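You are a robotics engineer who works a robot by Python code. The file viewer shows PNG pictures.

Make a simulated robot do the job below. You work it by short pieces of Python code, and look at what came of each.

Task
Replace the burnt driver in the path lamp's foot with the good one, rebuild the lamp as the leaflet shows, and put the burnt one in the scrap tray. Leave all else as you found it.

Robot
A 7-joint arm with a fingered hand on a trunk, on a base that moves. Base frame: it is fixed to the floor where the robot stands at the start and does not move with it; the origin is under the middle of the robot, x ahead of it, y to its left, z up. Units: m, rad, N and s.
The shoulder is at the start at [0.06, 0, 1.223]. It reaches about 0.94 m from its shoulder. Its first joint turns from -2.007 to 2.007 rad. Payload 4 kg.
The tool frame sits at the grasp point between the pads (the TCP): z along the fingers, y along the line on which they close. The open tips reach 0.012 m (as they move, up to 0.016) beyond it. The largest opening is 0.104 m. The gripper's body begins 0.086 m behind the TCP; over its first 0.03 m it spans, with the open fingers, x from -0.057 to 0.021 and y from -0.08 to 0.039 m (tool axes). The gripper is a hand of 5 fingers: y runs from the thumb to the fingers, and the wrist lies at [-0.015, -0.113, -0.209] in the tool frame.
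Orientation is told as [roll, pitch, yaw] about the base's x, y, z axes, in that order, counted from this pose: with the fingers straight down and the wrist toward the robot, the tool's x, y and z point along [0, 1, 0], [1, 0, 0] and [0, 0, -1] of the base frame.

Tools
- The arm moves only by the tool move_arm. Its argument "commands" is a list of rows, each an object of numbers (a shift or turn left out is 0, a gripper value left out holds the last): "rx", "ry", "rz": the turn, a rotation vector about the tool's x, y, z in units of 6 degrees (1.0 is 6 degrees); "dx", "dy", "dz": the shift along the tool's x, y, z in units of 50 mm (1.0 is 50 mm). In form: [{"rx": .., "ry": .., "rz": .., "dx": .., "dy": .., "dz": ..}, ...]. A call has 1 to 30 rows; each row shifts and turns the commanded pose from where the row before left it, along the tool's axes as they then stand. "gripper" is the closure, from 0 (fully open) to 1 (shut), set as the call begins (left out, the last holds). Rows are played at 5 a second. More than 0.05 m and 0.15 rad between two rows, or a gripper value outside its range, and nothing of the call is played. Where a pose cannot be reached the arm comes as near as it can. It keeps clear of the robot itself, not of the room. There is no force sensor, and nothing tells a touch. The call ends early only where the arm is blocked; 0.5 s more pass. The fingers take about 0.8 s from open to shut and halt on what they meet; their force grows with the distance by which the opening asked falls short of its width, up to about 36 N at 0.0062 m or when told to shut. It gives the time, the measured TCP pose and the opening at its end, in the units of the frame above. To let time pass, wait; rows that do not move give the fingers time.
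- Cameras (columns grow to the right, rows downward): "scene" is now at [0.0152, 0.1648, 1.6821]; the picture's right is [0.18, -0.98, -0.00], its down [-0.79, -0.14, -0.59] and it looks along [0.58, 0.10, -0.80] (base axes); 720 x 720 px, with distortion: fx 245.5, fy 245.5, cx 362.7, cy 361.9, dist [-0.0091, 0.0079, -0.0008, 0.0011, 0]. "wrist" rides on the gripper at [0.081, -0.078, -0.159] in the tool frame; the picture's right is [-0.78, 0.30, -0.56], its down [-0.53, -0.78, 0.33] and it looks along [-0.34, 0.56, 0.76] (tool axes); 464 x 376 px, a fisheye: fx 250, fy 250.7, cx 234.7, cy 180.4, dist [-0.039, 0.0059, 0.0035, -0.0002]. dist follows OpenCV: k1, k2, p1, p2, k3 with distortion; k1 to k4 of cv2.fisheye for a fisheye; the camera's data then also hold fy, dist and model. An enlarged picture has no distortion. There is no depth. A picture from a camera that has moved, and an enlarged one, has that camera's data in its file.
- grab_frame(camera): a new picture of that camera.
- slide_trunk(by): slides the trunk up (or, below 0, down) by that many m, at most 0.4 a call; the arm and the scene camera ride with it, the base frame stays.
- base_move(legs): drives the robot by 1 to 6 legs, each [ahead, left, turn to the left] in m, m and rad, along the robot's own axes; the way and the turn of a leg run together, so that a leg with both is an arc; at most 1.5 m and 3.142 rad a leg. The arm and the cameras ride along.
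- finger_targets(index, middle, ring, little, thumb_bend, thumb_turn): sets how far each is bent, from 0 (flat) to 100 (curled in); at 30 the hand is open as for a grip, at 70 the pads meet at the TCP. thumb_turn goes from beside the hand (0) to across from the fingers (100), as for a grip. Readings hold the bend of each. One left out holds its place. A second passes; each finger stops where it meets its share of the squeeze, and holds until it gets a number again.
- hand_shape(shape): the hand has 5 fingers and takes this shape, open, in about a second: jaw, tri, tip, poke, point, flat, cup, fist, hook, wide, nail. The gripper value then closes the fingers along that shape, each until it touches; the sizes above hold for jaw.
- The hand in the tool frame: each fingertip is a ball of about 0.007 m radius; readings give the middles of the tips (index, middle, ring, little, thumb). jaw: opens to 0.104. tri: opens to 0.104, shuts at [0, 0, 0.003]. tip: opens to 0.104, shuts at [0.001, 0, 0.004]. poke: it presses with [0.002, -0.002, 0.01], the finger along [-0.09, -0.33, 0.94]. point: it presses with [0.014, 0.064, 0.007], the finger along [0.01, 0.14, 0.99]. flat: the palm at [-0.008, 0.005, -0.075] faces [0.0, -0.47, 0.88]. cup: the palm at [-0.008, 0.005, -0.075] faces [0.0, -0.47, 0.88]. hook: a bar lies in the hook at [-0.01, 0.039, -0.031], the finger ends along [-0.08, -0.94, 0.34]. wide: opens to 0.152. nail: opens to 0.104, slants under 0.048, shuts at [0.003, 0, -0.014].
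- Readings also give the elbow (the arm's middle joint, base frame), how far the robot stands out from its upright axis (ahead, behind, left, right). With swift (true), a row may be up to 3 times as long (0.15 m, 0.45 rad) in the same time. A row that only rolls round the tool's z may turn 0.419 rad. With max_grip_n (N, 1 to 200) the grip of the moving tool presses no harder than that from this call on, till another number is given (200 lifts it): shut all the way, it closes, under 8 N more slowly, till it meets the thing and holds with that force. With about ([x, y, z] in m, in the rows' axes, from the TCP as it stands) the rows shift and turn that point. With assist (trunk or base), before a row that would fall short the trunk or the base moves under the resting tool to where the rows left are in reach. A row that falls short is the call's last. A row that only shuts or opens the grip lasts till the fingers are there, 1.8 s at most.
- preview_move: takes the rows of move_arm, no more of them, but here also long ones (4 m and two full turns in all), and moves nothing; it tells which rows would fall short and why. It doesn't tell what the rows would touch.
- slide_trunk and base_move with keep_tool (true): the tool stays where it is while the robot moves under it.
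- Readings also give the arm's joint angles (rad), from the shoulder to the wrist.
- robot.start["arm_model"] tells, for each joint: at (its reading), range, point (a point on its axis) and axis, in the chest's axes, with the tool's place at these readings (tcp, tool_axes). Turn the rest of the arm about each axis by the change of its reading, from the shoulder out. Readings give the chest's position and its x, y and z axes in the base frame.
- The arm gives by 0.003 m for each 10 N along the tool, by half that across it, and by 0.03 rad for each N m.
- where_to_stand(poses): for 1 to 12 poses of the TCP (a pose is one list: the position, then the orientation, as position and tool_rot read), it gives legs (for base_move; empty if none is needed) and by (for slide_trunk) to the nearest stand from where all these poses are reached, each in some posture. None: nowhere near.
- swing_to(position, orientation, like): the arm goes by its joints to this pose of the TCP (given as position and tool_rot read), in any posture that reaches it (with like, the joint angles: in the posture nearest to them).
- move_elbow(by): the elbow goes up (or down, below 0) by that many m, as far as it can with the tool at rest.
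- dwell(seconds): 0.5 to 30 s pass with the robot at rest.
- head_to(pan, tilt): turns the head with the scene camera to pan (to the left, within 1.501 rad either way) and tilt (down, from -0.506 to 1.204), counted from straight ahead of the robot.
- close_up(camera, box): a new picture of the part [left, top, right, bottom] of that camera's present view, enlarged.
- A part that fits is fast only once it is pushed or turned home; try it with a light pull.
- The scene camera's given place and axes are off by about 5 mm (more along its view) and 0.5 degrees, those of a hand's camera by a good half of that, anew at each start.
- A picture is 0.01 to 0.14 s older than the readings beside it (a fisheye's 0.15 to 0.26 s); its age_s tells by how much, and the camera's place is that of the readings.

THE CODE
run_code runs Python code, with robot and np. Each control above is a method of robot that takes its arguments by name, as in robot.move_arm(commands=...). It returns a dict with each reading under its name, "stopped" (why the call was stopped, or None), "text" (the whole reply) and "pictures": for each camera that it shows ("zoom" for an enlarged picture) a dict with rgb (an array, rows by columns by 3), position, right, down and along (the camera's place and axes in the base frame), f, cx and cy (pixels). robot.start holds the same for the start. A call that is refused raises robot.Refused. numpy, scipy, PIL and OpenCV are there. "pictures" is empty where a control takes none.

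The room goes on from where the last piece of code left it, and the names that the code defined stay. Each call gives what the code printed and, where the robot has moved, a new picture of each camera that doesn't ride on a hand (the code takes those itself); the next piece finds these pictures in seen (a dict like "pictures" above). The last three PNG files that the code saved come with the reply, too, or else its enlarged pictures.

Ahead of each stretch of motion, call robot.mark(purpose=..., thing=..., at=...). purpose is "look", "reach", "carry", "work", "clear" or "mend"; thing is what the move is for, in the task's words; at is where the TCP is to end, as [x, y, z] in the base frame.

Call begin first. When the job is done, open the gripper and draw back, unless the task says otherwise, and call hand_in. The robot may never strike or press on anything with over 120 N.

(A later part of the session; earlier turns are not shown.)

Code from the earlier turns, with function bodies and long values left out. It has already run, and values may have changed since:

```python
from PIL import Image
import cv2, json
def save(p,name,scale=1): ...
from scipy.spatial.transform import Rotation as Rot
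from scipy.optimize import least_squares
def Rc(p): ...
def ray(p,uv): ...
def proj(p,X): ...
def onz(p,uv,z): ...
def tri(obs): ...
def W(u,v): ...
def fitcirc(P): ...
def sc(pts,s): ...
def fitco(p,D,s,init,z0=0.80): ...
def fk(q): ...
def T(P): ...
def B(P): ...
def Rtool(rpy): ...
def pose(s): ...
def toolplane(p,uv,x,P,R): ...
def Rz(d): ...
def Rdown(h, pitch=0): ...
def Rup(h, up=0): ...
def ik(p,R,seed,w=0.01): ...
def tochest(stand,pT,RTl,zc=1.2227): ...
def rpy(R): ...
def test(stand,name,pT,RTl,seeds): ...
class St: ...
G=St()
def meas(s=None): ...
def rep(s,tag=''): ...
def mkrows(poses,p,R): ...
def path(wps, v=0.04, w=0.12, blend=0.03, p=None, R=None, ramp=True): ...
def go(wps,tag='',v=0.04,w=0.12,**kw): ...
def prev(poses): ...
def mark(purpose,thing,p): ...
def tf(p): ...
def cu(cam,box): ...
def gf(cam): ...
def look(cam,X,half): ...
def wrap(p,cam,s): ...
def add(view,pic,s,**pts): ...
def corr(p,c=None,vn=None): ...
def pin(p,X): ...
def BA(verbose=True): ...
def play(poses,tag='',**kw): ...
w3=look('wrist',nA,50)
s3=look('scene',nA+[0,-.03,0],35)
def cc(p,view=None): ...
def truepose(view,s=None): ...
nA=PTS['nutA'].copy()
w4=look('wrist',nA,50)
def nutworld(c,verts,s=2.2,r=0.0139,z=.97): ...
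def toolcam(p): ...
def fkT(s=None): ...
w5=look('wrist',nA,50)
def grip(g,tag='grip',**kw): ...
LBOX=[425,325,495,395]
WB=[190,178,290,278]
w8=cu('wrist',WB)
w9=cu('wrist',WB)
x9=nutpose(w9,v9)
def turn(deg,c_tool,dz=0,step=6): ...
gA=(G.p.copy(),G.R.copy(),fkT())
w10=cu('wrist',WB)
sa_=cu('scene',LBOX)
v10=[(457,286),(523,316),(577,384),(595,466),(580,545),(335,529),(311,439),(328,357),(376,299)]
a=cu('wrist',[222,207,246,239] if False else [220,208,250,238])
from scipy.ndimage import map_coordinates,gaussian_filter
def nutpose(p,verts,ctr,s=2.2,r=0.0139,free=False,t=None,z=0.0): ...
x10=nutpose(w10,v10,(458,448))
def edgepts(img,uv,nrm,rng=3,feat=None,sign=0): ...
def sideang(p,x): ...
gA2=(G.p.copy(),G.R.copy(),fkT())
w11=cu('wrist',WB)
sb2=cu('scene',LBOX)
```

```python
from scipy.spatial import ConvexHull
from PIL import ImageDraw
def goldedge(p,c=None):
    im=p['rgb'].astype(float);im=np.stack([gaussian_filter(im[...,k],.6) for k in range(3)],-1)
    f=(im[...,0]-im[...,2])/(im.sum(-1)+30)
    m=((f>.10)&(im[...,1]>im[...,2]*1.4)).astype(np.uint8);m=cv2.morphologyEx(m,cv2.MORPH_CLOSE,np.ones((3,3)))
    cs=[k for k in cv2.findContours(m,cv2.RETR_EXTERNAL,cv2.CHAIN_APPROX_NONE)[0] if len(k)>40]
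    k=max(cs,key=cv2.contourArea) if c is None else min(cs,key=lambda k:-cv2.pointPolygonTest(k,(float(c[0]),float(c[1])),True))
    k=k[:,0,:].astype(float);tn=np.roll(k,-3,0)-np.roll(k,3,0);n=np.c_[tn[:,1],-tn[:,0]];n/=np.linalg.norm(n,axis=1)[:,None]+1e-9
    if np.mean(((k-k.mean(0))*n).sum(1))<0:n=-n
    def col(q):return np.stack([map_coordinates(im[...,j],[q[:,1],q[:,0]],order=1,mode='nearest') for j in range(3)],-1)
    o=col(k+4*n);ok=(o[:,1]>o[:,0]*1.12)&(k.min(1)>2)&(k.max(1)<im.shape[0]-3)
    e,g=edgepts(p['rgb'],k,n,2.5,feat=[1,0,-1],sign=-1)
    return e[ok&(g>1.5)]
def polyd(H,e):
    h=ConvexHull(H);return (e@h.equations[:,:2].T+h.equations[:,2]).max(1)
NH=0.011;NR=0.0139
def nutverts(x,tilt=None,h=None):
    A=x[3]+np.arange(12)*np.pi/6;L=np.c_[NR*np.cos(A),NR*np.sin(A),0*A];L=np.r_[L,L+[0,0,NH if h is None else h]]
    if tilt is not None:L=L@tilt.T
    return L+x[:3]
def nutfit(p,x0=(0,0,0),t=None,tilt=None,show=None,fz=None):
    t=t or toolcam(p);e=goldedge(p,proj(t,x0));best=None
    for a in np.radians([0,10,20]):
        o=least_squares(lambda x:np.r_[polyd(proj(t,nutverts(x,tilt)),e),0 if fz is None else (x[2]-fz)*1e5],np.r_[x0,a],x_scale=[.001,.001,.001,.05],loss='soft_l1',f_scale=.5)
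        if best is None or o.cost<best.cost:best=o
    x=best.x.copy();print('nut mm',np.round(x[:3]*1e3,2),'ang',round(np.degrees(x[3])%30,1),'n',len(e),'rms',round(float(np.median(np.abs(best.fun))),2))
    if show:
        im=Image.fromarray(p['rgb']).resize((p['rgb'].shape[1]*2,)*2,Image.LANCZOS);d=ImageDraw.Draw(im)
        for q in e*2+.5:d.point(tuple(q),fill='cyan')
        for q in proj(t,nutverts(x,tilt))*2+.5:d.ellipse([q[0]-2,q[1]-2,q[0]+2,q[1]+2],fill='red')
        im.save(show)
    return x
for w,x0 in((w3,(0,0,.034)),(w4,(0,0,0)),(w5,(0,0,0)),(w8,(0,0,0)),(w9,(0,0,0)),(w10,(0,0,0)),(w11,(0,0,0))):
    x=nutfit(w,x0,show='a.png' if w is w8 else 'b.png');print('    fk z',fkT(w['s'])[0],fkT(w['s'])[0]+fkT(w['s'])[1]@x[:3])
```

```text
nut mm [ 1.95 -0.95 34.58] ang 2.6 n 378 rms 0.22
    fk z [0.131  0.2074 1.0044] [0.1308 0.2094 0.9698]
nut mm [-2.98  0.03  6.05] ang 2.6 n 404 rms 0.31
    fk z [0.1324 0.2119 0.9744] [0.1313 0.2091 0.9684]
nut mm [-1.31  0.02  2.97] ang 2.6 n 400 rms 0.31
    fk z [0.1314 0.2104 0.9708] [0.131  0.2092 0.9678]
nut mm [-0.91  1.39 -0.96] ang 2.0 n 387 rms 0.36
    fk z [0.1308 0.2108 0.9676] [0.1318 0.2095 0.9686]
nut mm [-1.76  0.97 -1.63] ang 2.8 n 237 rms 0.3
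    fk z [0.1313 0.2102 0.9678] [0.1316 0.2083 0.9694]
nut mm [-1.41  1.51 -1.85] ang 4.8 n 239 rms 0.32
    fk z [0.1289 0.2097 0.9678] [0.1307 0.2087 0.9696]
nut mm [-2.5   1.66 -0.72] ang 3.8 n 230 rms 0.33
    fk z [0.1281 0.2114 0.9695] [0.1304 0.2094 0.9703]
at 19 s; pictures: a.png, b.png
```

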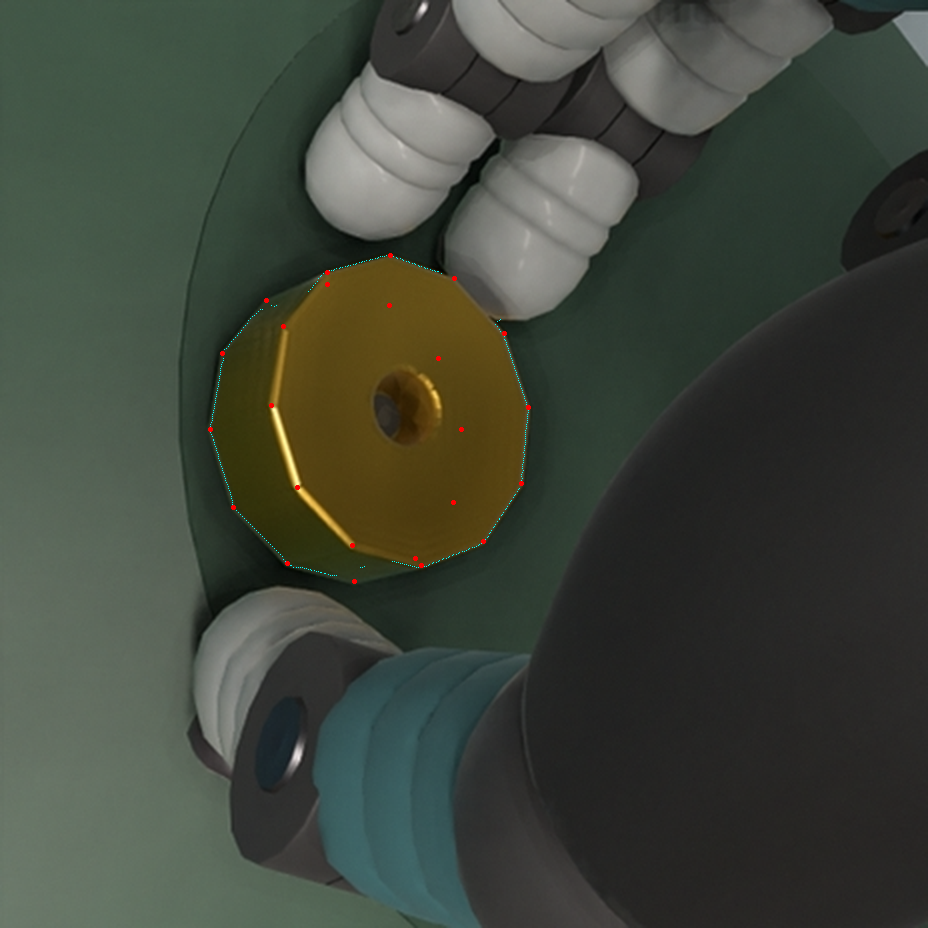

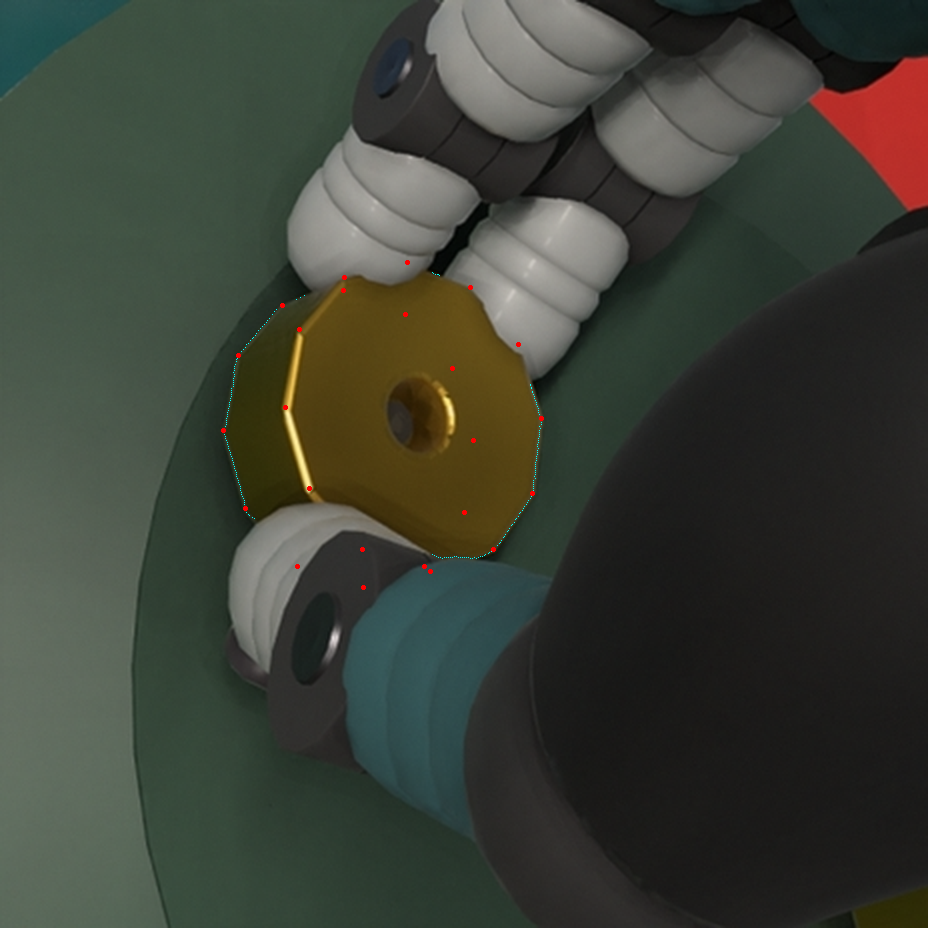

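```python
def heading(R=None):
    R=G.R if R is None else R;return np.degrees(np.arctan2(R[1,1],R[0,1]))
def arc(c,h0,h1,z0,z1,step=12,lift=0):
    n=max(int(np.ceil(abs(h1-h0)/step)),1)+1;w=np.ones(n);w[0]=w[-1]=.5;f=np.cumsum(w)/w.sum()
    return [(np.r_[c[:2],z0+(z1-z0)*a+lift*min(1,3*np.sin(np.pi*a))],Rdown(h0+(h1-h0)*a)) for a in f]
cA=gA2[0]+gA2[1]@np.array([-.0010,.0012,0]);print(cA,heading())
def rollrows(poses,p,R):
    return mkrows(poses,p,R)
ps=[(cA,G.R)]*2+arc(cA,15,-100,cA[2],cA[2],step=8,lift=.003)
prev(ps)
play(ps,'back',gripper=0.6)
w=cu('wrist',WB);x=nutfit(w,show='a.png');print(fkT()[0],fkT()[0]+fkT()[1]@x[:3])
```

```text
[0.1318 0.2076 0.967 ] 14.999999999999986
every row is in reach
fingertips at the last pose, as now bent (base frame): [[0.734, -0.013, 0.964], [0.72, -0.025, 0.963], [0.695, -0.015, 1.034], [0.685, -0.021, 1.039], [0.709, 0.009, 0.966]]
back t 23.8 stop None pos [0.1305 0.2083 0.9699] err mm [-1.3  0.7  2.9] rot [0.04 0.23 0.01] open 0.0425 q [-0.68  1.48 -1.33  1.31  0.88  0.94  0.99] elb [-0.05  0.61  1.25]
nut mm [ 0.21 -0.66  0.94] ang 9.0 n 438 rms 0.35
[0.1302 0.2082 0.9698] [0.1305 0.2088 0.9688]
at 24 s; pictures: scene, a.png
```

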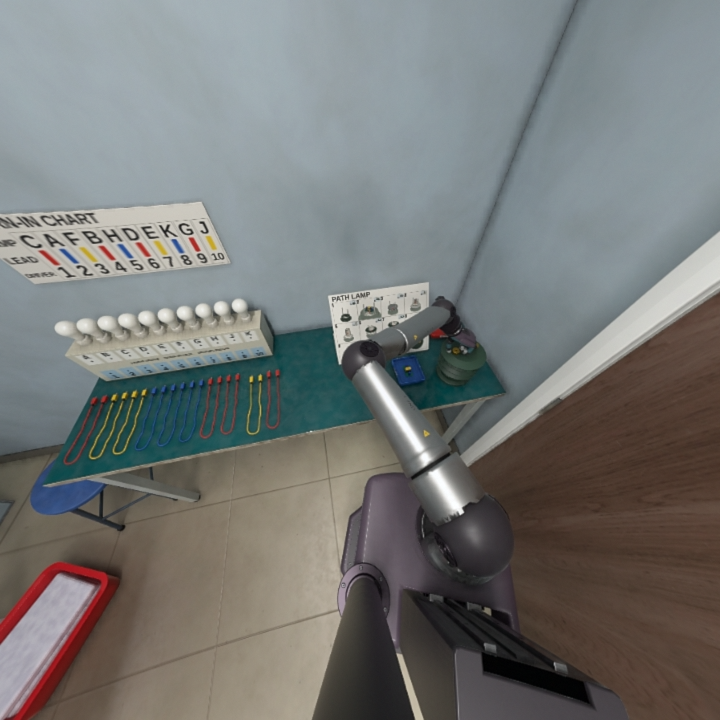

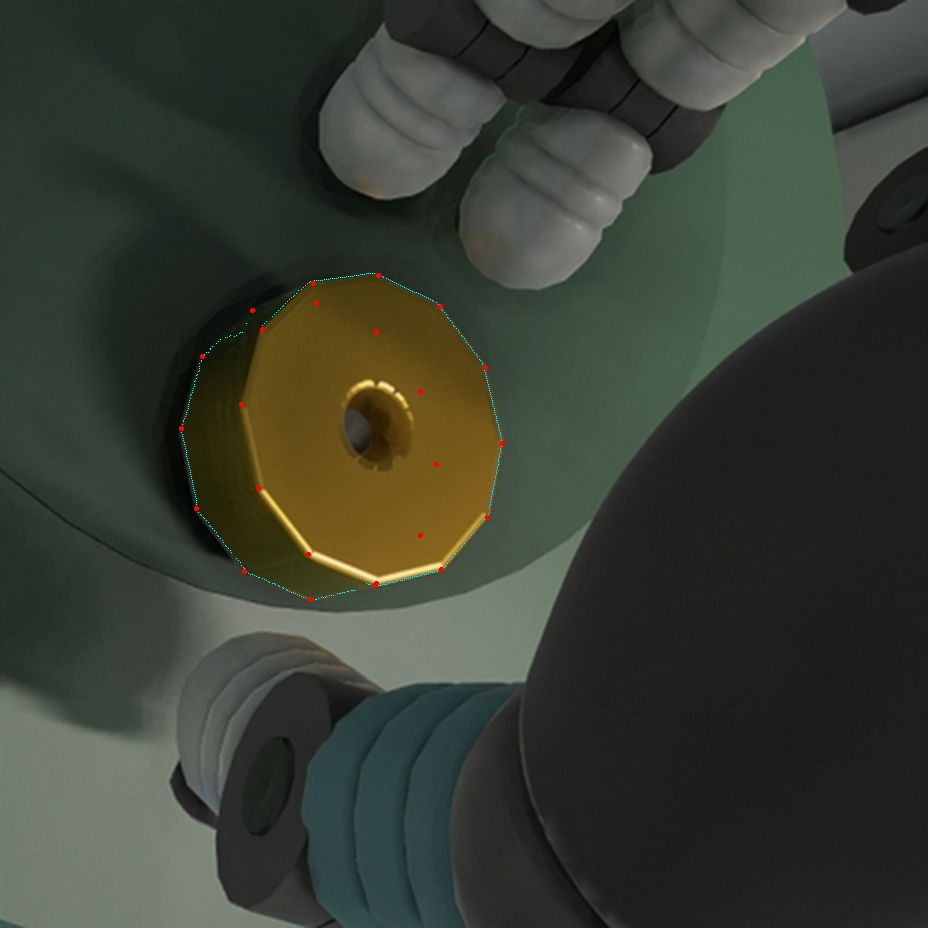

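```python
NB=[440,335,476,371]
sn0=cu('scene',NB)
go([(G.p+[0,0,-.002],None,.003)],'dn')
grip(1.0,max_grip_n=20)
wa=cu('wrist',WB);x=nutfit(wa);print(fkT()[0])
c=G.p+G.R@np.r_[x[:2],0]*1.0
play(turn(130,np.r_[x[:2]*.5,0],0.002,step=7),'turn')
wb=cu('wrist',WB);x=nutfit(wb,show='a.png');print(fkT()[0],fkT()[0]+fkT()[1]@x[:3])
sn1=cu('scene',NB)
Image.fromarray(np.hstack([sn0['rgb'],sn1['rgb']])).save('c.png')
```

```text
dn t 24.6 stop None pos [0.1323 0.2085 0.9668] err mm [0.6 0.8 1.8] rot [0.04 0.23 0.01] open 0.0425 q [-0.68  1.49 -1.32  1.31  0.88  0.93  0.99] elb [-0.05  0.61  1.25]
grip t 26.3 stop None pos [0.1325 0.2084 0.9668] err mm [0.8 0.8 1.8] rot [0.04 0.23 0.01] open 0.0202 q [-0.68  1.49 -1.32  1.3   0.88  0.93  0.99] elb [-0.05  0.61  1.25]
   tips [[0.0089, 0.0151, 0.0039], [-0.0092, 0.015, 0.0042], [-0.0243, -0.0071, -0.0581], [-0.0359, -0.0078, -0.0642], [0.0003, -0.0201, 0.0031]] [64.0, 64.0, 97.0, 98.0, 60.0, 100.0]
nut mm [-0.59 -1.47 -1.84] ang 9.7 n 268 rms 0.36
[0.1308 0.2073 0.9668]
turn t 30.9 stop None pos [0.1322 0.2094 0.967 ] err mm [ 0.2  0.4 -0. ] rot [-0.18 -0.04  0.01] open 0.0183 q [ 0.48  1.03  0.26  1.27  0.61  0.74 -1.7 ] elb [-0.19  0.28  1.4 ]
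nut mm [-0.02 -0.54 -2.55] ang 12.8 n 235 rms 0.36
[0.1315 0.2093 0.968 ] [0.131  0.2091 0.9705]
at 31 s; pictures: scene, a.png, c.png
```

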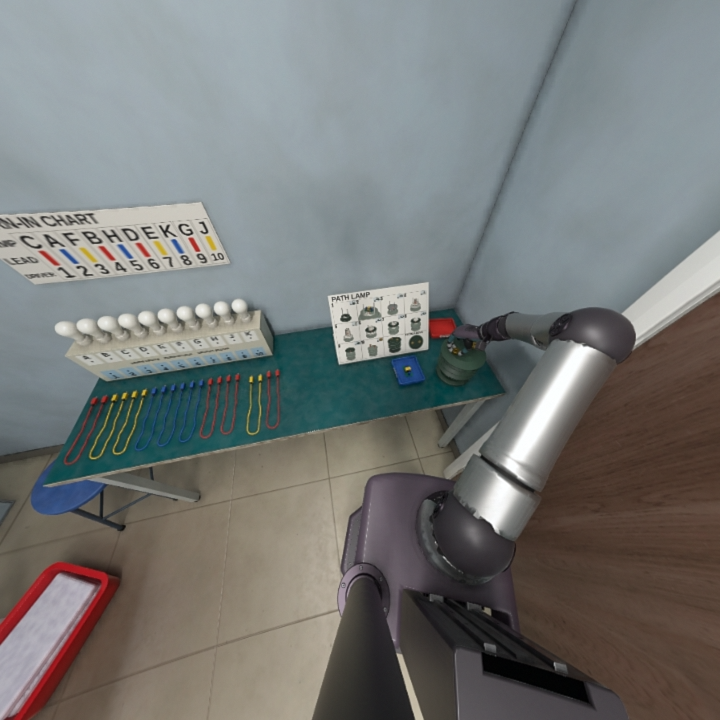

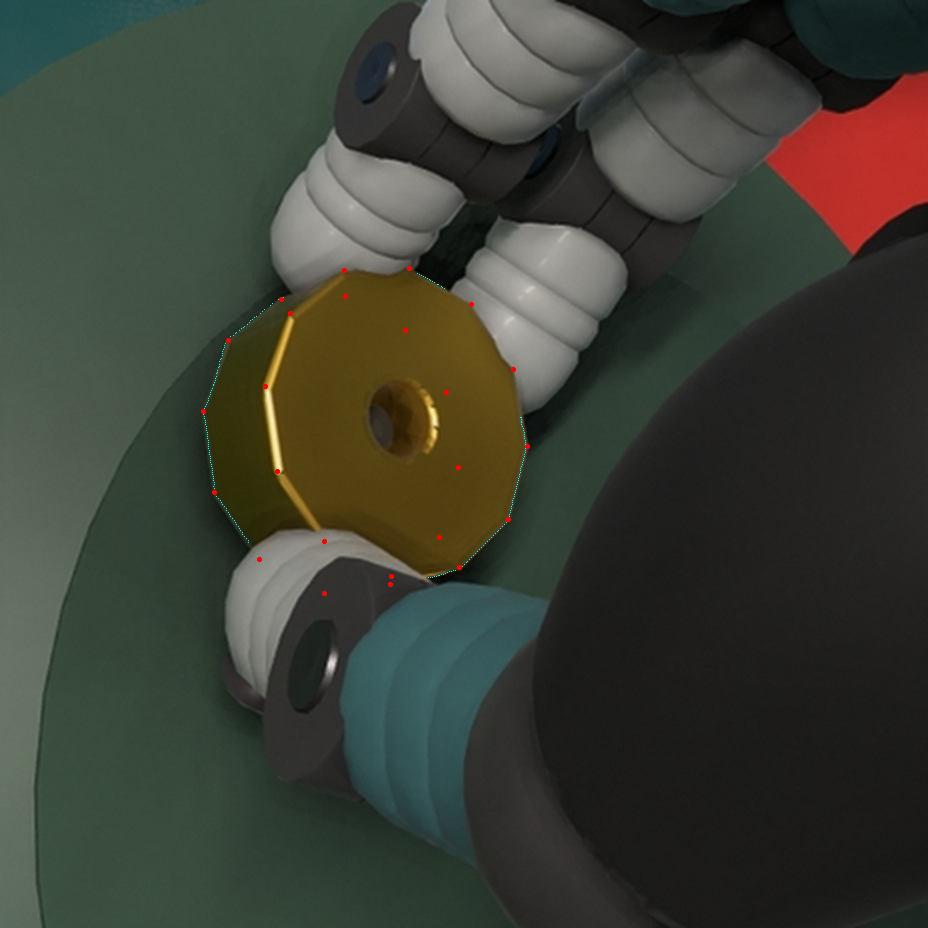

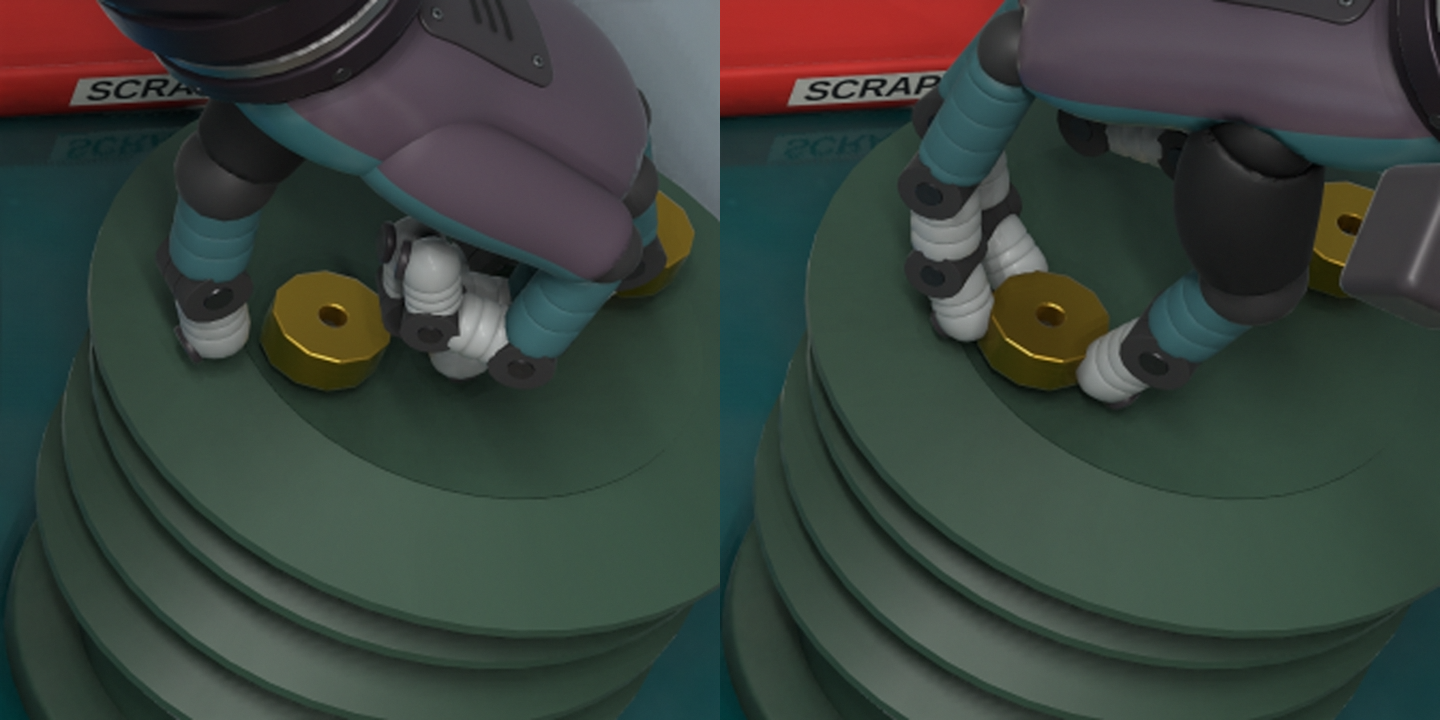

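```python
def shift(a,b,box):
    x0,y0,x1,y1=box;A=cv2.cvtColor(a,cv2.COLOR_RGB2GRAY).astype(np.float32);Bm=cv2.cvtColor(b,cv2.COLOR_RGB2GRAY).astype(np.float32)
    M=np.array([[1,0,x0],[0,1,y0]],np.float32)
    r=cv2.matchTemplate(Bm[max(y0-12,0):y1+12,max(x0-12,0):x1+12],A[y0:y1,x0:x1],cv2.TM_CCOEFF_NORMED);l=cv2.minMaxLoc(r)[3];M[0,2]=max(x0-12,0)+l[0];M[1,2]=max(y0-12,0)+l[1]
    c,M=cv2.findTransformECC(A[y0:y1,x0:x1],Bm,M,cv2.MOTION_TRANSLATION,(3,100,1e-6),None,3);return np.round(M[:,2]-[x0,y0],2),round(c,3)
print('hole',shift(sn0['rgb'],sn1['rgb'],(312,297,354,333)))
print('rims',shift(sn0['rgb'],sn1['rgb'],(60,430,660,700)))
print('label',shift(sn0['rgb'],sn1['rgb'],(60,70,150,115)))
s00=cv2.warpAffine(s3['rgb'],np.array([[sn0['f']/s3['f'],0,sn0['cx']-s3['cx']*sn0['f']/s3['f']],[0,sn0['f']/s3['f'],sn0['cy']-s3['cy']*sn0['f']/s3['f']]]),(720,720),flags=cv2.INTER_CUBIC)
print('hole',shift(s00,sn1['rgb'],(312,297,354,333)))
print('rims',shift(s00,sn1['rgb'],(60,430,660,700)))
print('label',shift(s00,sn1['rgb'],(60,70,150,115)))
print(proj(sn0,nA+[0,0,.001])-proj(sn0,nA))
h=cu('wrist',[225,210,249,234]);save(h,'a.png',2)
```

```text
hole (array([-2.74, -0.07]), 0.899)
rims (array([-2.99,  0.03]), 0.978)
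label (array([-2.1 ,  0.07]), 0.995)
hole (array([2.07, 1.09]), 0.961)
rims (array([2.01, 1.8 ]), 0.977)
label (array([1.01, 1.08]), 0.993)
[ 1.344  -2.7098]
at 31 s; pictures: a.png
```

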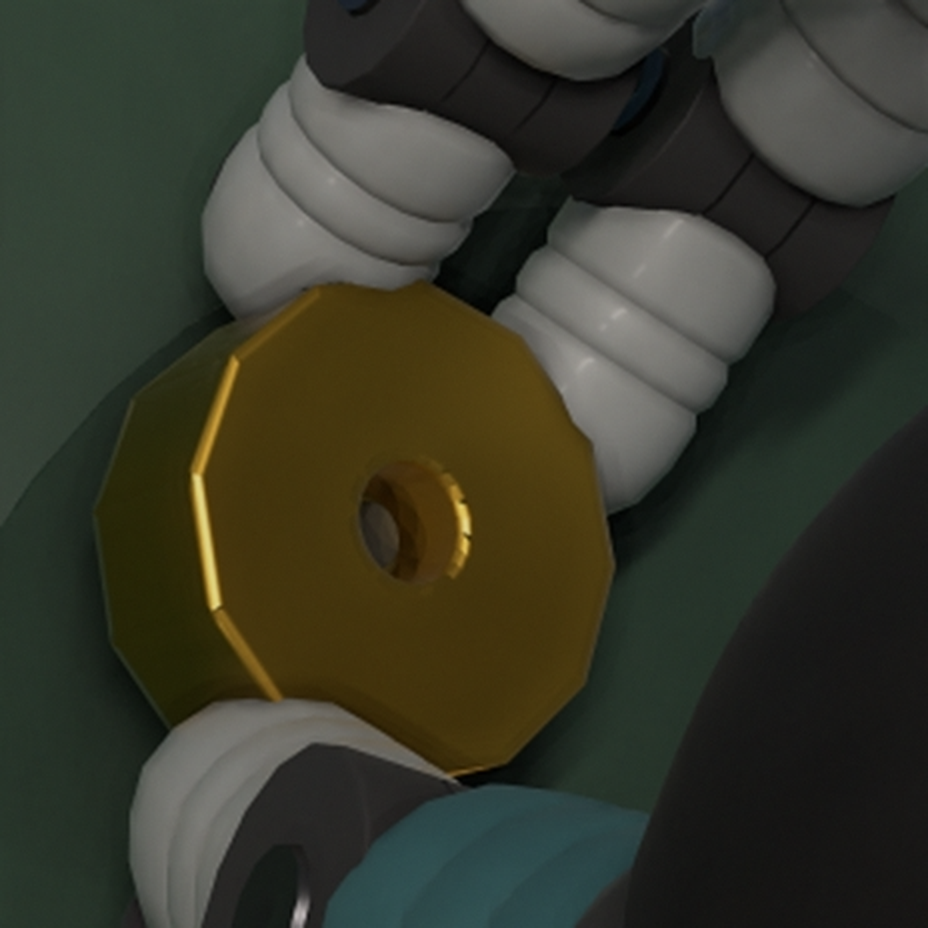

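```python
gA3=(G.p.copy(),G.R.copy(),fkT())
go([(G.p+[0,0,.005],None,.002)],'pull');print(fkT()[0],gA3[2][0],G.s['fingertips'])
wb=cu('wrist',WB);x=nutfit(wb,show='a.png');sn2=cu('scene',NB)
print('hole',shift(sn1['rgb'],sn2['rgb'],(312,297,354,333)),'rims',shift(sn1['rgb'],sn2['rgb'],(60,430,660,700)),'label',shift(sn1['rgb'],sn2['rgb'],(60,70,150,115)))
Image.fromarray(np.hstack([sn1['rgb'],sn2['rgb']])).save('c.png')
```

```text
pull t 31.8 stop None pos [0.1328 0.2098 0.9678] err mm [ 0.7  0.8 -4.2] rot [-0.16  0.04  0.13] open 0.0182 q [ 0.48  1.03  0.26  1.27  0.6   0.74 -1.7 ] elb [-0.19  0.28  1.4 ]
[0.1314 0.2107 0.9692] [0.1315 0.2093 0.968 ] [[0.0089, 0.0151, 0.0039], [-0.0079, 0.0154, 0.0043], [-0.0253, -0.0045, -0.0659], [-0.0369, -0.0069, -0.0712], [-0.0008, -0.019, 0.0021]]
nut mm [-0.14 -0.52 -1.87] ang 12.3 n 236 rms 0.32
hole (array([-0.46, -0.01]), 0.999) rims (array([-0.43,  0.23]), 0.999) label (array([-0.41, -0.59]), 0.995)
at 32 s; pictures: scene, a.png, c.png
```

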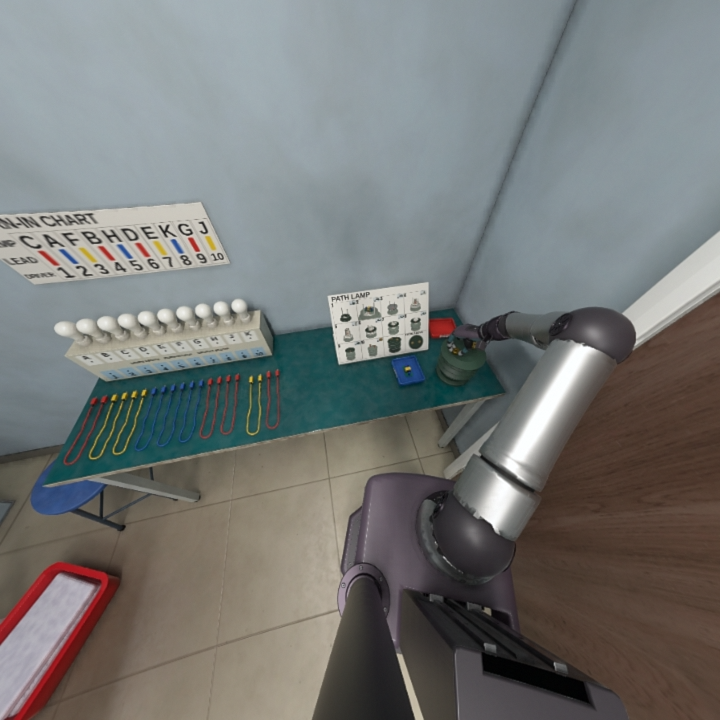

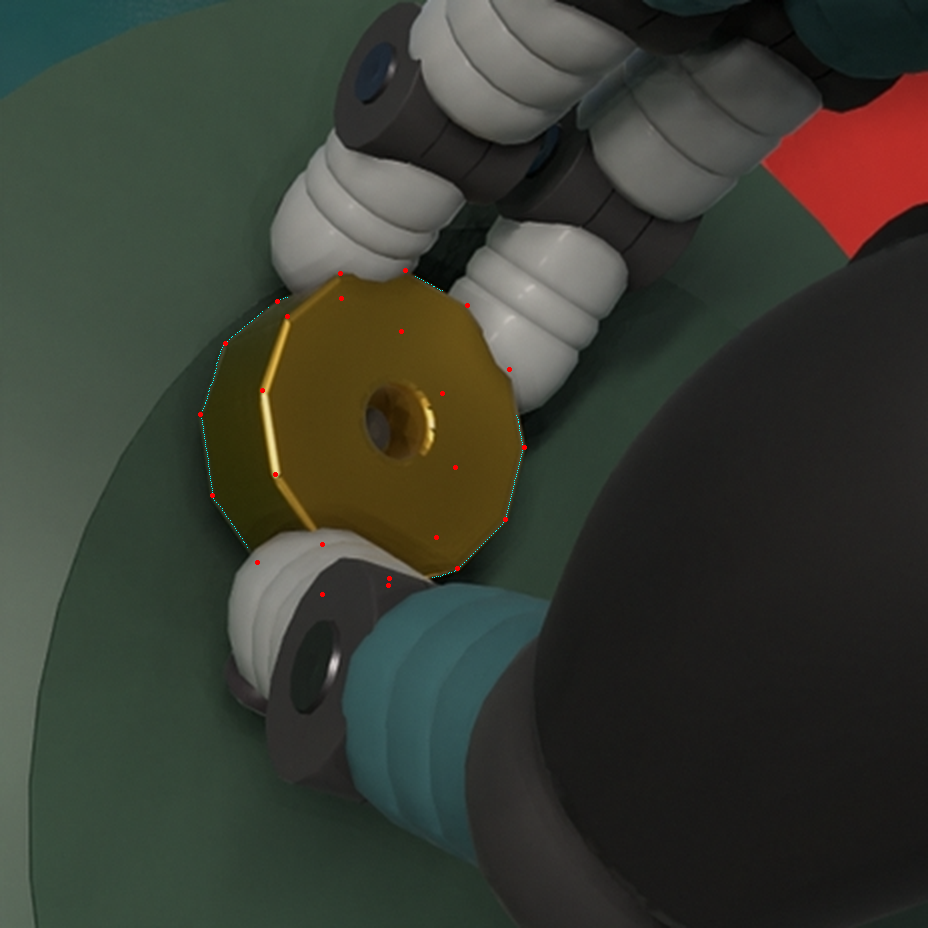

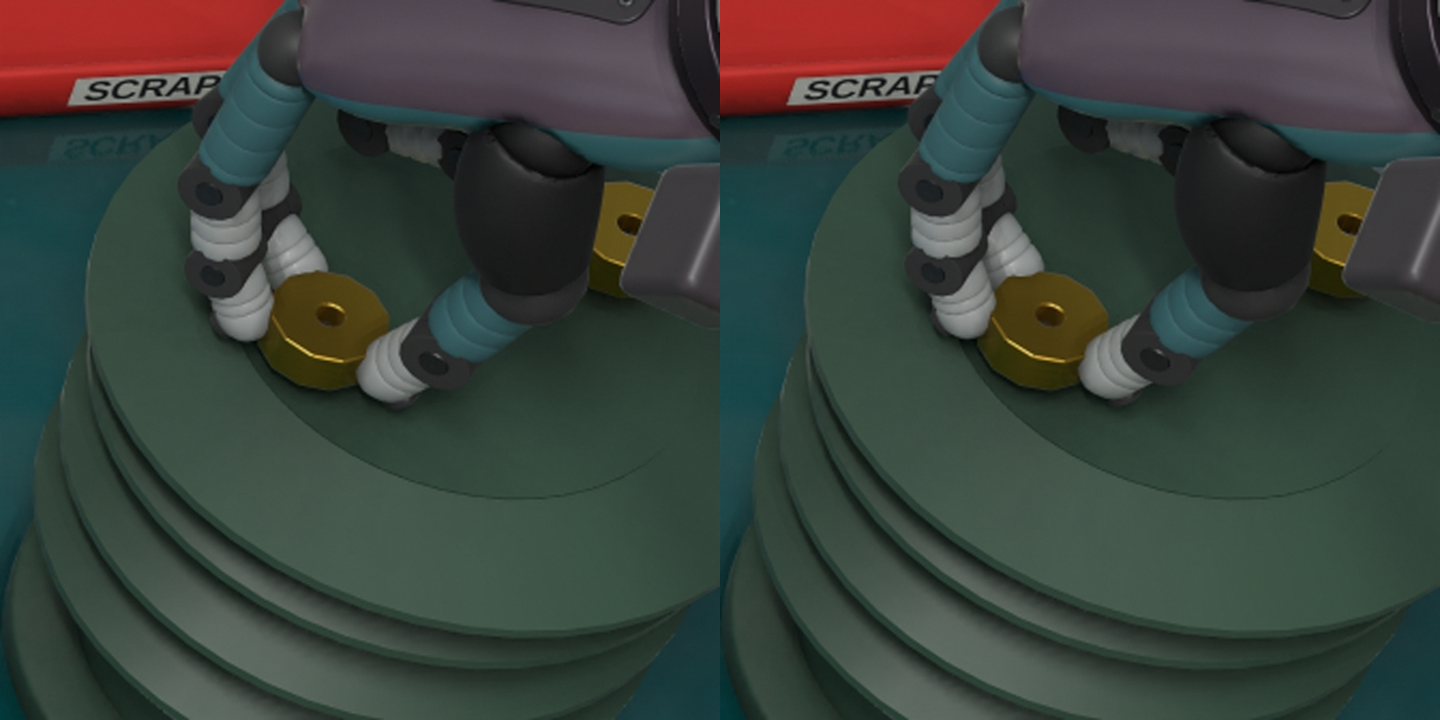

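```python
def holecrop(p,x=None,R=.005,N=400):
    t=toolcam(p);x=nutfit(p) if x is None else x
    g=np.linspace(-R,R,N);X,Y=np.meshgrid(-g,-g);P=np.c_[X.ravel(),Y.ravel(),0*X.ravel()]+x[:3]
    u=proj(t,P).astype(np.float32);im=cv2.remap(p['rgb'],u[:,0].reshape(N,N),u[:,1].reshape(N,N),cv2.INTER_CUBIC)
    im=np.clip(im.astype(float)*2.2,0,255).astype(np.uint8)
    for k in range(0,N,40):im[k,::4]=255;im[::4,k]=255
    return im
Image.fromarray(np.vstack([np.hstack([holecrop(q) for q in (w5,w8,w9)]),np.hstack([holecrop(q) for q in (w10,wa,wb)])])).save('a.png')
```

```text
nut mm [-1.31  0.02  2.97] ang 2.6 n 400 rms 0.31
nut mm [-0.91  1.39 -0.96] ang 2.0 n 387 rms 0.36
nut mm [-1.76  0.97 -1.63] ang 2.8 n 237 rms 0.3
nut mm [-1.41  1.51 -1.85] ang 4.8 n 239 rms 0.32
nut mm [-0.59 -1.47 -1.84] ang 9.7 n 268 rms 0.36
nut mm [-0.14 -0.52 -1.87] ang 12.3 n 236 rms 0.32
at 32 s; pictures: a.png
```

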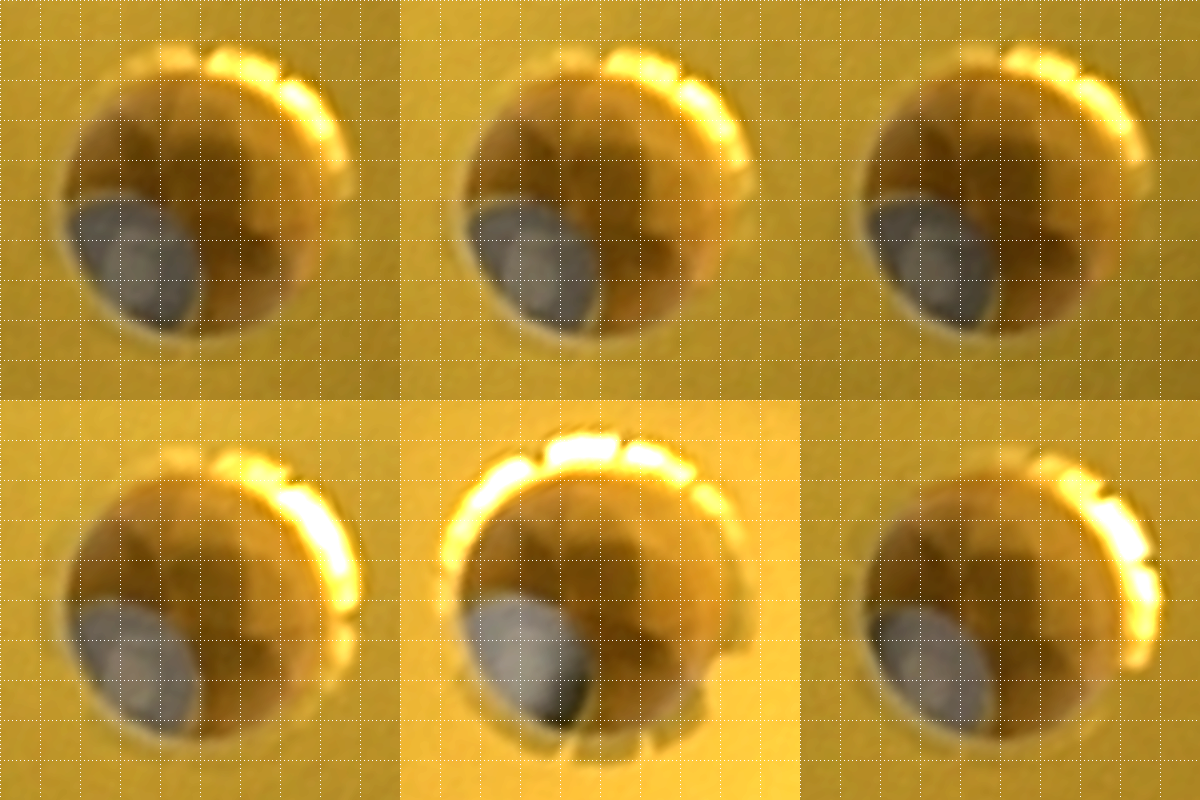

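```python
def roddepth(p,x=None):
    t=toolcam(p);x=nutfit(p) if x is None else x
    d=x[:3]-t['position'];tan=np.linalg.norm(d[:2])/d[2];u=d[:2]/np.linalg.norm(d[:2]);v=np.array([-u[1],u[0]])
    ss=np.arange(-.005,.005,.00002);im=p['rgb'].astype(float);o=[]
    for b in (-.0005,0,.0005):
        P=np.c_[ss[:,None]*u+b*v,0*ss]+x[:3];q=proj(t,P)
        c=np.stack([map_coordinates(im[...,k],[q[:,1],q[:,0]],order=3) for k in range(3)],-1);f=c[:,2]/(c[:,0]+1)
        thr=(f.max()+np.median(f))/2;i=np.where(f>thr)[0]
        o.append((ss[i[0]],ss[i[-1]]))
    o=np.mean(o,0);print('  near rim %.2f far edge %.2f visible %.2f  -> rel depth %.2f'%(o[0]*1e3,o[1]*1e3,(o[1]-o[0])*1e3,-(o[1]-o[0])*1e3/tan))
for q in (w4,w5,w8,w9,w10,w11,w,wa,wb,h): roddepth(q)
```

```text
nut mm [-2.98  0.03  6.05] ang 2.6 n 404 rms 0.31
  near rim -3.37 far edge -0.93 visible 2.44  -> rel depth -3.52
nut mm [-1.31  0.02  2.97] ang 2.6 n 400 rms 0.31
  near rim -3.42 far edge -0.91 visible 2.51  -> rel depth -3.60
nut mm [-0.91  1.39 -0.96] ang 2.0 n 387 rms 0.36
  near rim -3.43 far edge -1.06 visible 2.37  -> rel depth -3.30
nut mm [-1.76  0.97 -1.63] ang 2.8 n 237 rms 0.3
  near rim -3.44 far edge -1.07 visible 2.37  -> rel depth -3.27
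nut mm [-1.41  1.51 -1.85] ang 4.8 n 239 rms 0.32
  near rim -3.47 far edge 2.11 visible 5.58  -> rel depth -7.68
nut mm [-2.5   1.66 -0.72] ang 3.8 n 230 rms 0.33
  near rim -3.48 far edge 3.61 visible 7.09  -> rel depth -9.75
nut mm [ 0.21 -0.66  0.94] ang 9.0 n 438 rms 0.35
  near rim -3.53 far edge -0.95 visible 2.57  -> rel depth -3.69
nut mm [-0.59 -1.47 -1.84] ang 9.7 n 268 rms 0.36
  near rim -3.53 far edge -1.05 visible 2.48  -> rel depth -3.49
nut mm [-0.14 -0.52 -1.87] ang 12.3 n 236 rms 0.32
  near rim -3.65 far edge 1.95 visible 5.60  -> rel depth -7.87
nut mm [-0.12 -0.4  -2.35] ang 12.7 n 374 rms 0.55
  near rim -3.65 far edge -1.23 visible 2.42  -> rel depth -3.39
at 32 s; pictures: none, as the robot has not moved
```

```python
def rodmask(p):
    t=toolcam(p);x=nutfit(p);N=500;R=.005
    g=np.linspace(-R,R,N);X,Y=np.meshgrid(-g,-g);P=np.c_[X.ravel(),Y.ravel(),0*X.ravel()]+x[:3]
    u=proj(t,P).astype(np.float32);im=cv2.remap(p['rgb'].astype(np.float32),u[:,0].reshape(N,N),u[:,1].reshape(N,N),cv2.INTER_CUBIC)
    f=gaussian_filter(im[...,2]/(im[...,0]+1),3);m=(f>.55).astype(np.uint8);n,l,s_,c=cv2.connectedComponentsWithStats(m);i=l[320,170];m=(l==i)
    yy,xx=np.nonzero(m);dg=(xx-yy)/np.sqrt(2)*.02;pp=(xx+yy-500)/np.sqrt(2)*.02
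    d=x[:3]-t['position']
    print('   area %.2f mm2, diag %.2f..%.2f w %.2f, cross %.2f..%.2f tan %.3f'%(m.sum()*4e-4,dg.min(),dg.max(),np.ptp(dg),pp.min(),pp.max(),np.linalg.norm(d[:2])/d[2]))
    return m
ms=[rodmask(q) for q in (w5,w8,w9,w10,w11,w,wa,wb,h)]
```

```text
nut mm [-1.31  0.02  2.97] ang 2.6 n 400 rms 0.31
   area 6.57 mm2, diag -3.48..-0.96 w 2.52, cross -1.85..1.65 tan 0.698
nut mm [-0.91  1.39 -0.96] ang 2.0 n 387 rms 0.36
   area 6.16 mm2, diag -3.49..-1.10 w 2.39, cross -1.77..1.71 tan 0.720
nut mm [-1.76  0.97 -1.63] ang 2.8 n 237 rms 0.3
   area 5.51 mm2, diag -3.49..-1.10 w 2.39, cross -1.82..1.56 tan 0.725
nut mm [-1.41  1.51 -1.85] ang 4.8 n 239 rms 0.32
   area 6.58 mm2, diag -3.51..-1.07 w 2.43, cross -1.80..1.78 tan 0.727
nut mm [-2.5   1.66 -0.72] ang 3.8 n 230 rms 0.33
   area 6.38 mm2, diag -3.51..-1.09 w 2.42, cross -1.71..1.77 tan 0.727
nut mm [ 0.21 -0.66  0.94] ang 9.0 n 438 rms 0.35
   area 6.75 mm2, diag -3.52..-0.92 w 2.60, cross -2.04..1.34 tan 0.697
nut mm [-0.59 -1.47 -1.84] ang 9.7 n 268 rms 0.36
   area 6.47 mm2, diag -3.52..-0.96 w 2.56, cross -2.06..1.22 tan 0.710
nut mm [-0.14 -0.52 -1.87] ang 12.3 n 236 rms 0.32
   area 5.63 mm2, diag -3.52..-1.27 w 2.25, cross -1.57..1.67 tan 0.712
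nut mm [-0.12 -0.4  -2.35] ang 12.7 n 374 rms 0.55
   area 5.67 mm2, diag -3.55..-1.30 w 2.25, cross -1.56..1.67 tan 0.715
at 32 s; pictures: none, as the robot has not moved
```

```python
cA=np.array([0.1320,0.2083,0.9660])
ps=[(gA3[0],G.R)]*2+arc(cA,30,-120,.967,.9650,step=8.3,lift=.003)
prev(ps+arc(cA,-120,40,.965,.967,step=25))
play(ps,'back',gripper=0.6)
w=cu('wrist',WB);x=nutfit(w,show='a.png');print(fkT()[0],fkT()[0]+fkT()[1]@x[:3]);rodmask(w)
```

```text
every row is in reach
fingertips at the last pose, as now bent (base frame): [[0.712, 0.012, 0.964], [0.728, 0.01, 0.964], [0.743, -0.01, 1.034], [0.755, -0.013, 1.039], [0.718, -0.023, 0.966]]
back t 36.7 stop None pos [0.1327 0.2083 0.967 ] err mm [0.7 0.  2. ] rot [-0.2   0.11  0.01] open 0.0431 q [-0.6   1.55 -1.4   1.11  0.84  1.24  1.37] elb [-0.04  0.58  1.23]
nut mm [-1.37 -0.18 -1.35] ang 8.4 n 291 rms 0.2
[0.1308 0.2075 0.969 ] [0.1297 0.2083 0.9704]
nut mm [-1.37 -0.18 -1.35] ang 8.4 n 291 rms 0.2
   area 3.63 mm2, diag -3.39..-1.48 w 1.91, cross -1.46..1.20 tan 0.717
at 37 s; pictures: scene, a.png
```

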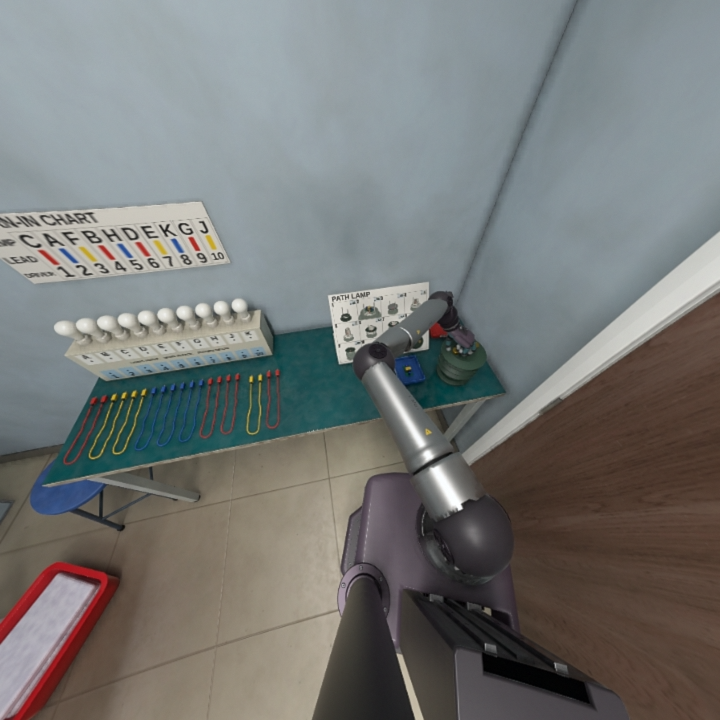

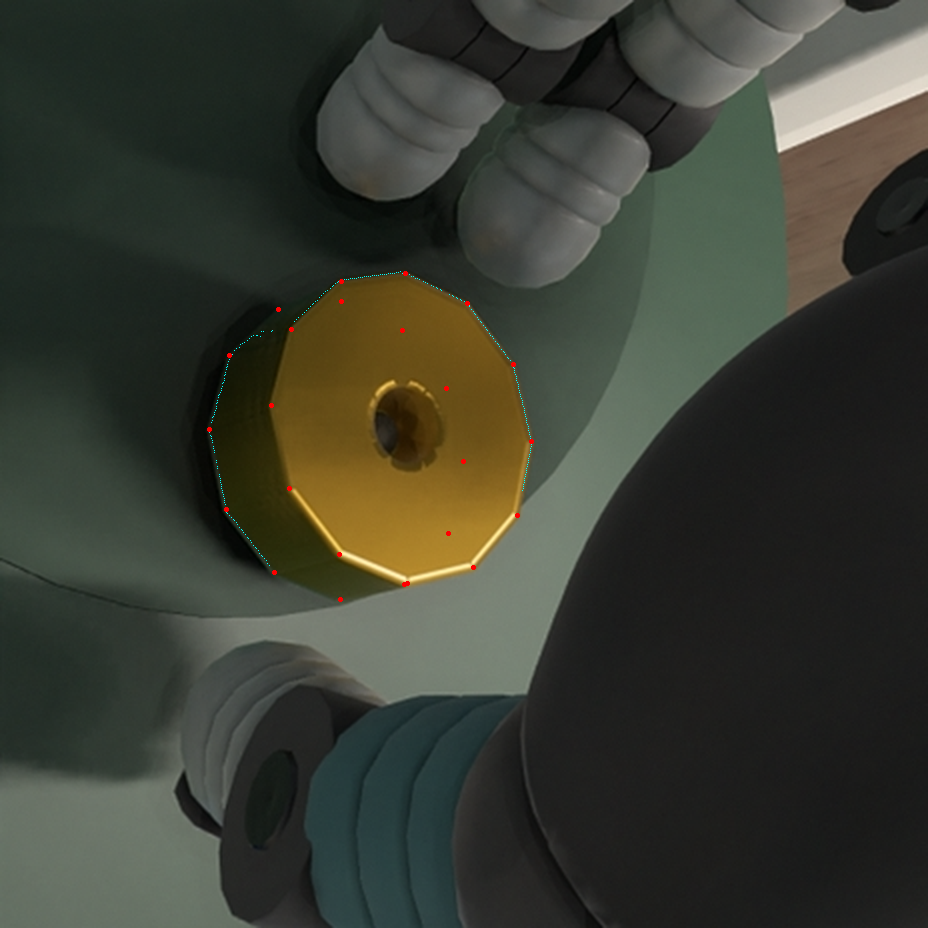

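```python
go([(G.p+G.R@[-.0008,0,0],None,.003)],'grip',gripper=1.0,max_grip_n=15)
print(G.s['fingertips'],G.s['opening'])
wa=cu('wrist',WB);x=nutfit(wa);print(fkT()[0])
save(wa,'b.png',2)
```

```text
grip t 38.4 stop None pos [0.131  0.2087 0.9678] err mm [-0.3  0.   2.8] rot [-0.14  0.21  0.01] open 0.021 q [-0.6   1.55 -1.4   1.11  0.84  1.24  1.37] elb [-0.05  0.59  1.23]
[[0.0088, 0.0154, 0.0033], [-0.0079, 0.0161, 0.0043], [-0.0248, -0.0067, -0.0585], [-0.0363, -0.0084, -0.0651], [0.0, -0.0193, 0.0025]] 0.021
nut mm [-0.44 -0.2  -1.24] ang 9.1 n 184 rms 0.19
[0.1306 0.2084 0.9696]
at 38 s; pictures: scene, b.png
```

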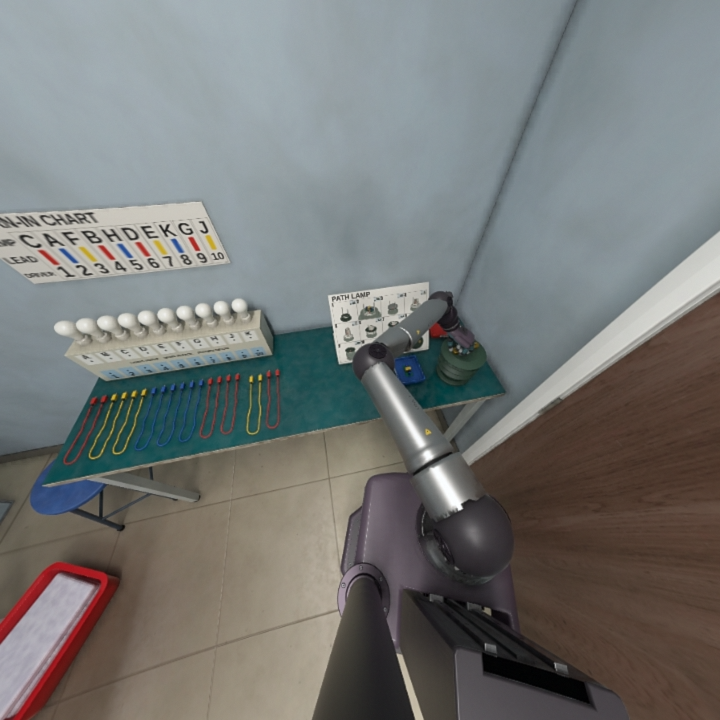

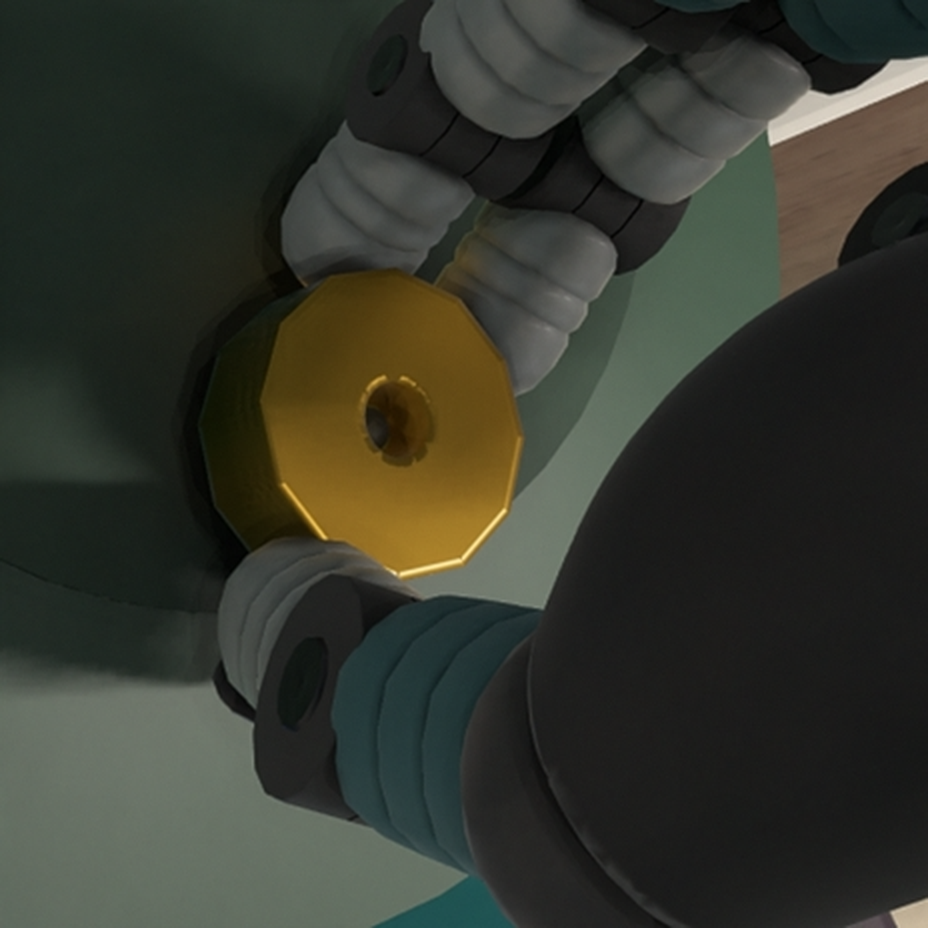

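```python
ps=turn(160,np.array([-.0003,0,0]),0.0015,step=8.3)
ps=[(p+[0,0,.003*min(1,(i+1)/2)],R) for i,(p,R) in enumerate(ps)]
play(ps,'turn')
wb=cu('wrist',WB);x=nutfit(wb,show='a.png');print(fkT()[0],fkT()[0]+fkT()[1]@x[:3]);rodmask(wb)
sn2=cu('scene',NB)
print('hole',shift(sn1['rgb'],sn2['rgb'],(312,297,354,333)),'rims',shift(sn1['rgb'],sn2['rgb'],(60,430,660,700)),'label',shift(sn1['rgb'],sn2['rgb'],(60,70,150,115)))
Image.fromarray(np.hstack([sn1['rgb'],sn2['rgb']])).save('c.png')
```

```text
turn t 43.4 stop None pos [0.1327 0.2087 0.9695] err mm [ 1.8 -0.4  0. ] rot [-0.34 -0.21  0.04] open 0.0189 q [ 0.38  1.06  0.09  1.18  0.72  0.93 -1.87] elb [-0.17  0.29  1.39]
nut mm [-0.2  -0.04 -0.17] ang 11.4 n 242 rms 0.31
[0.1303 0.2095 0.9703] [0.1304 0.2093 0.9705]
nut mm [-0.2  -0.04 -0.17] ang 11.4 n 242 rms 0.31
   area 4.16 mm2, diag -3.42..-1.57 w 1.85, cross -1.23..1.61 tan 0.707
hole (array([ 0.6 , -1.13]), 0.979) rims (array([0.18, 0.36]), 0.996) label (array([ 0.22, -0.28]), 0.998)
at 43 s; pictures: scene, a.png, c.png
```

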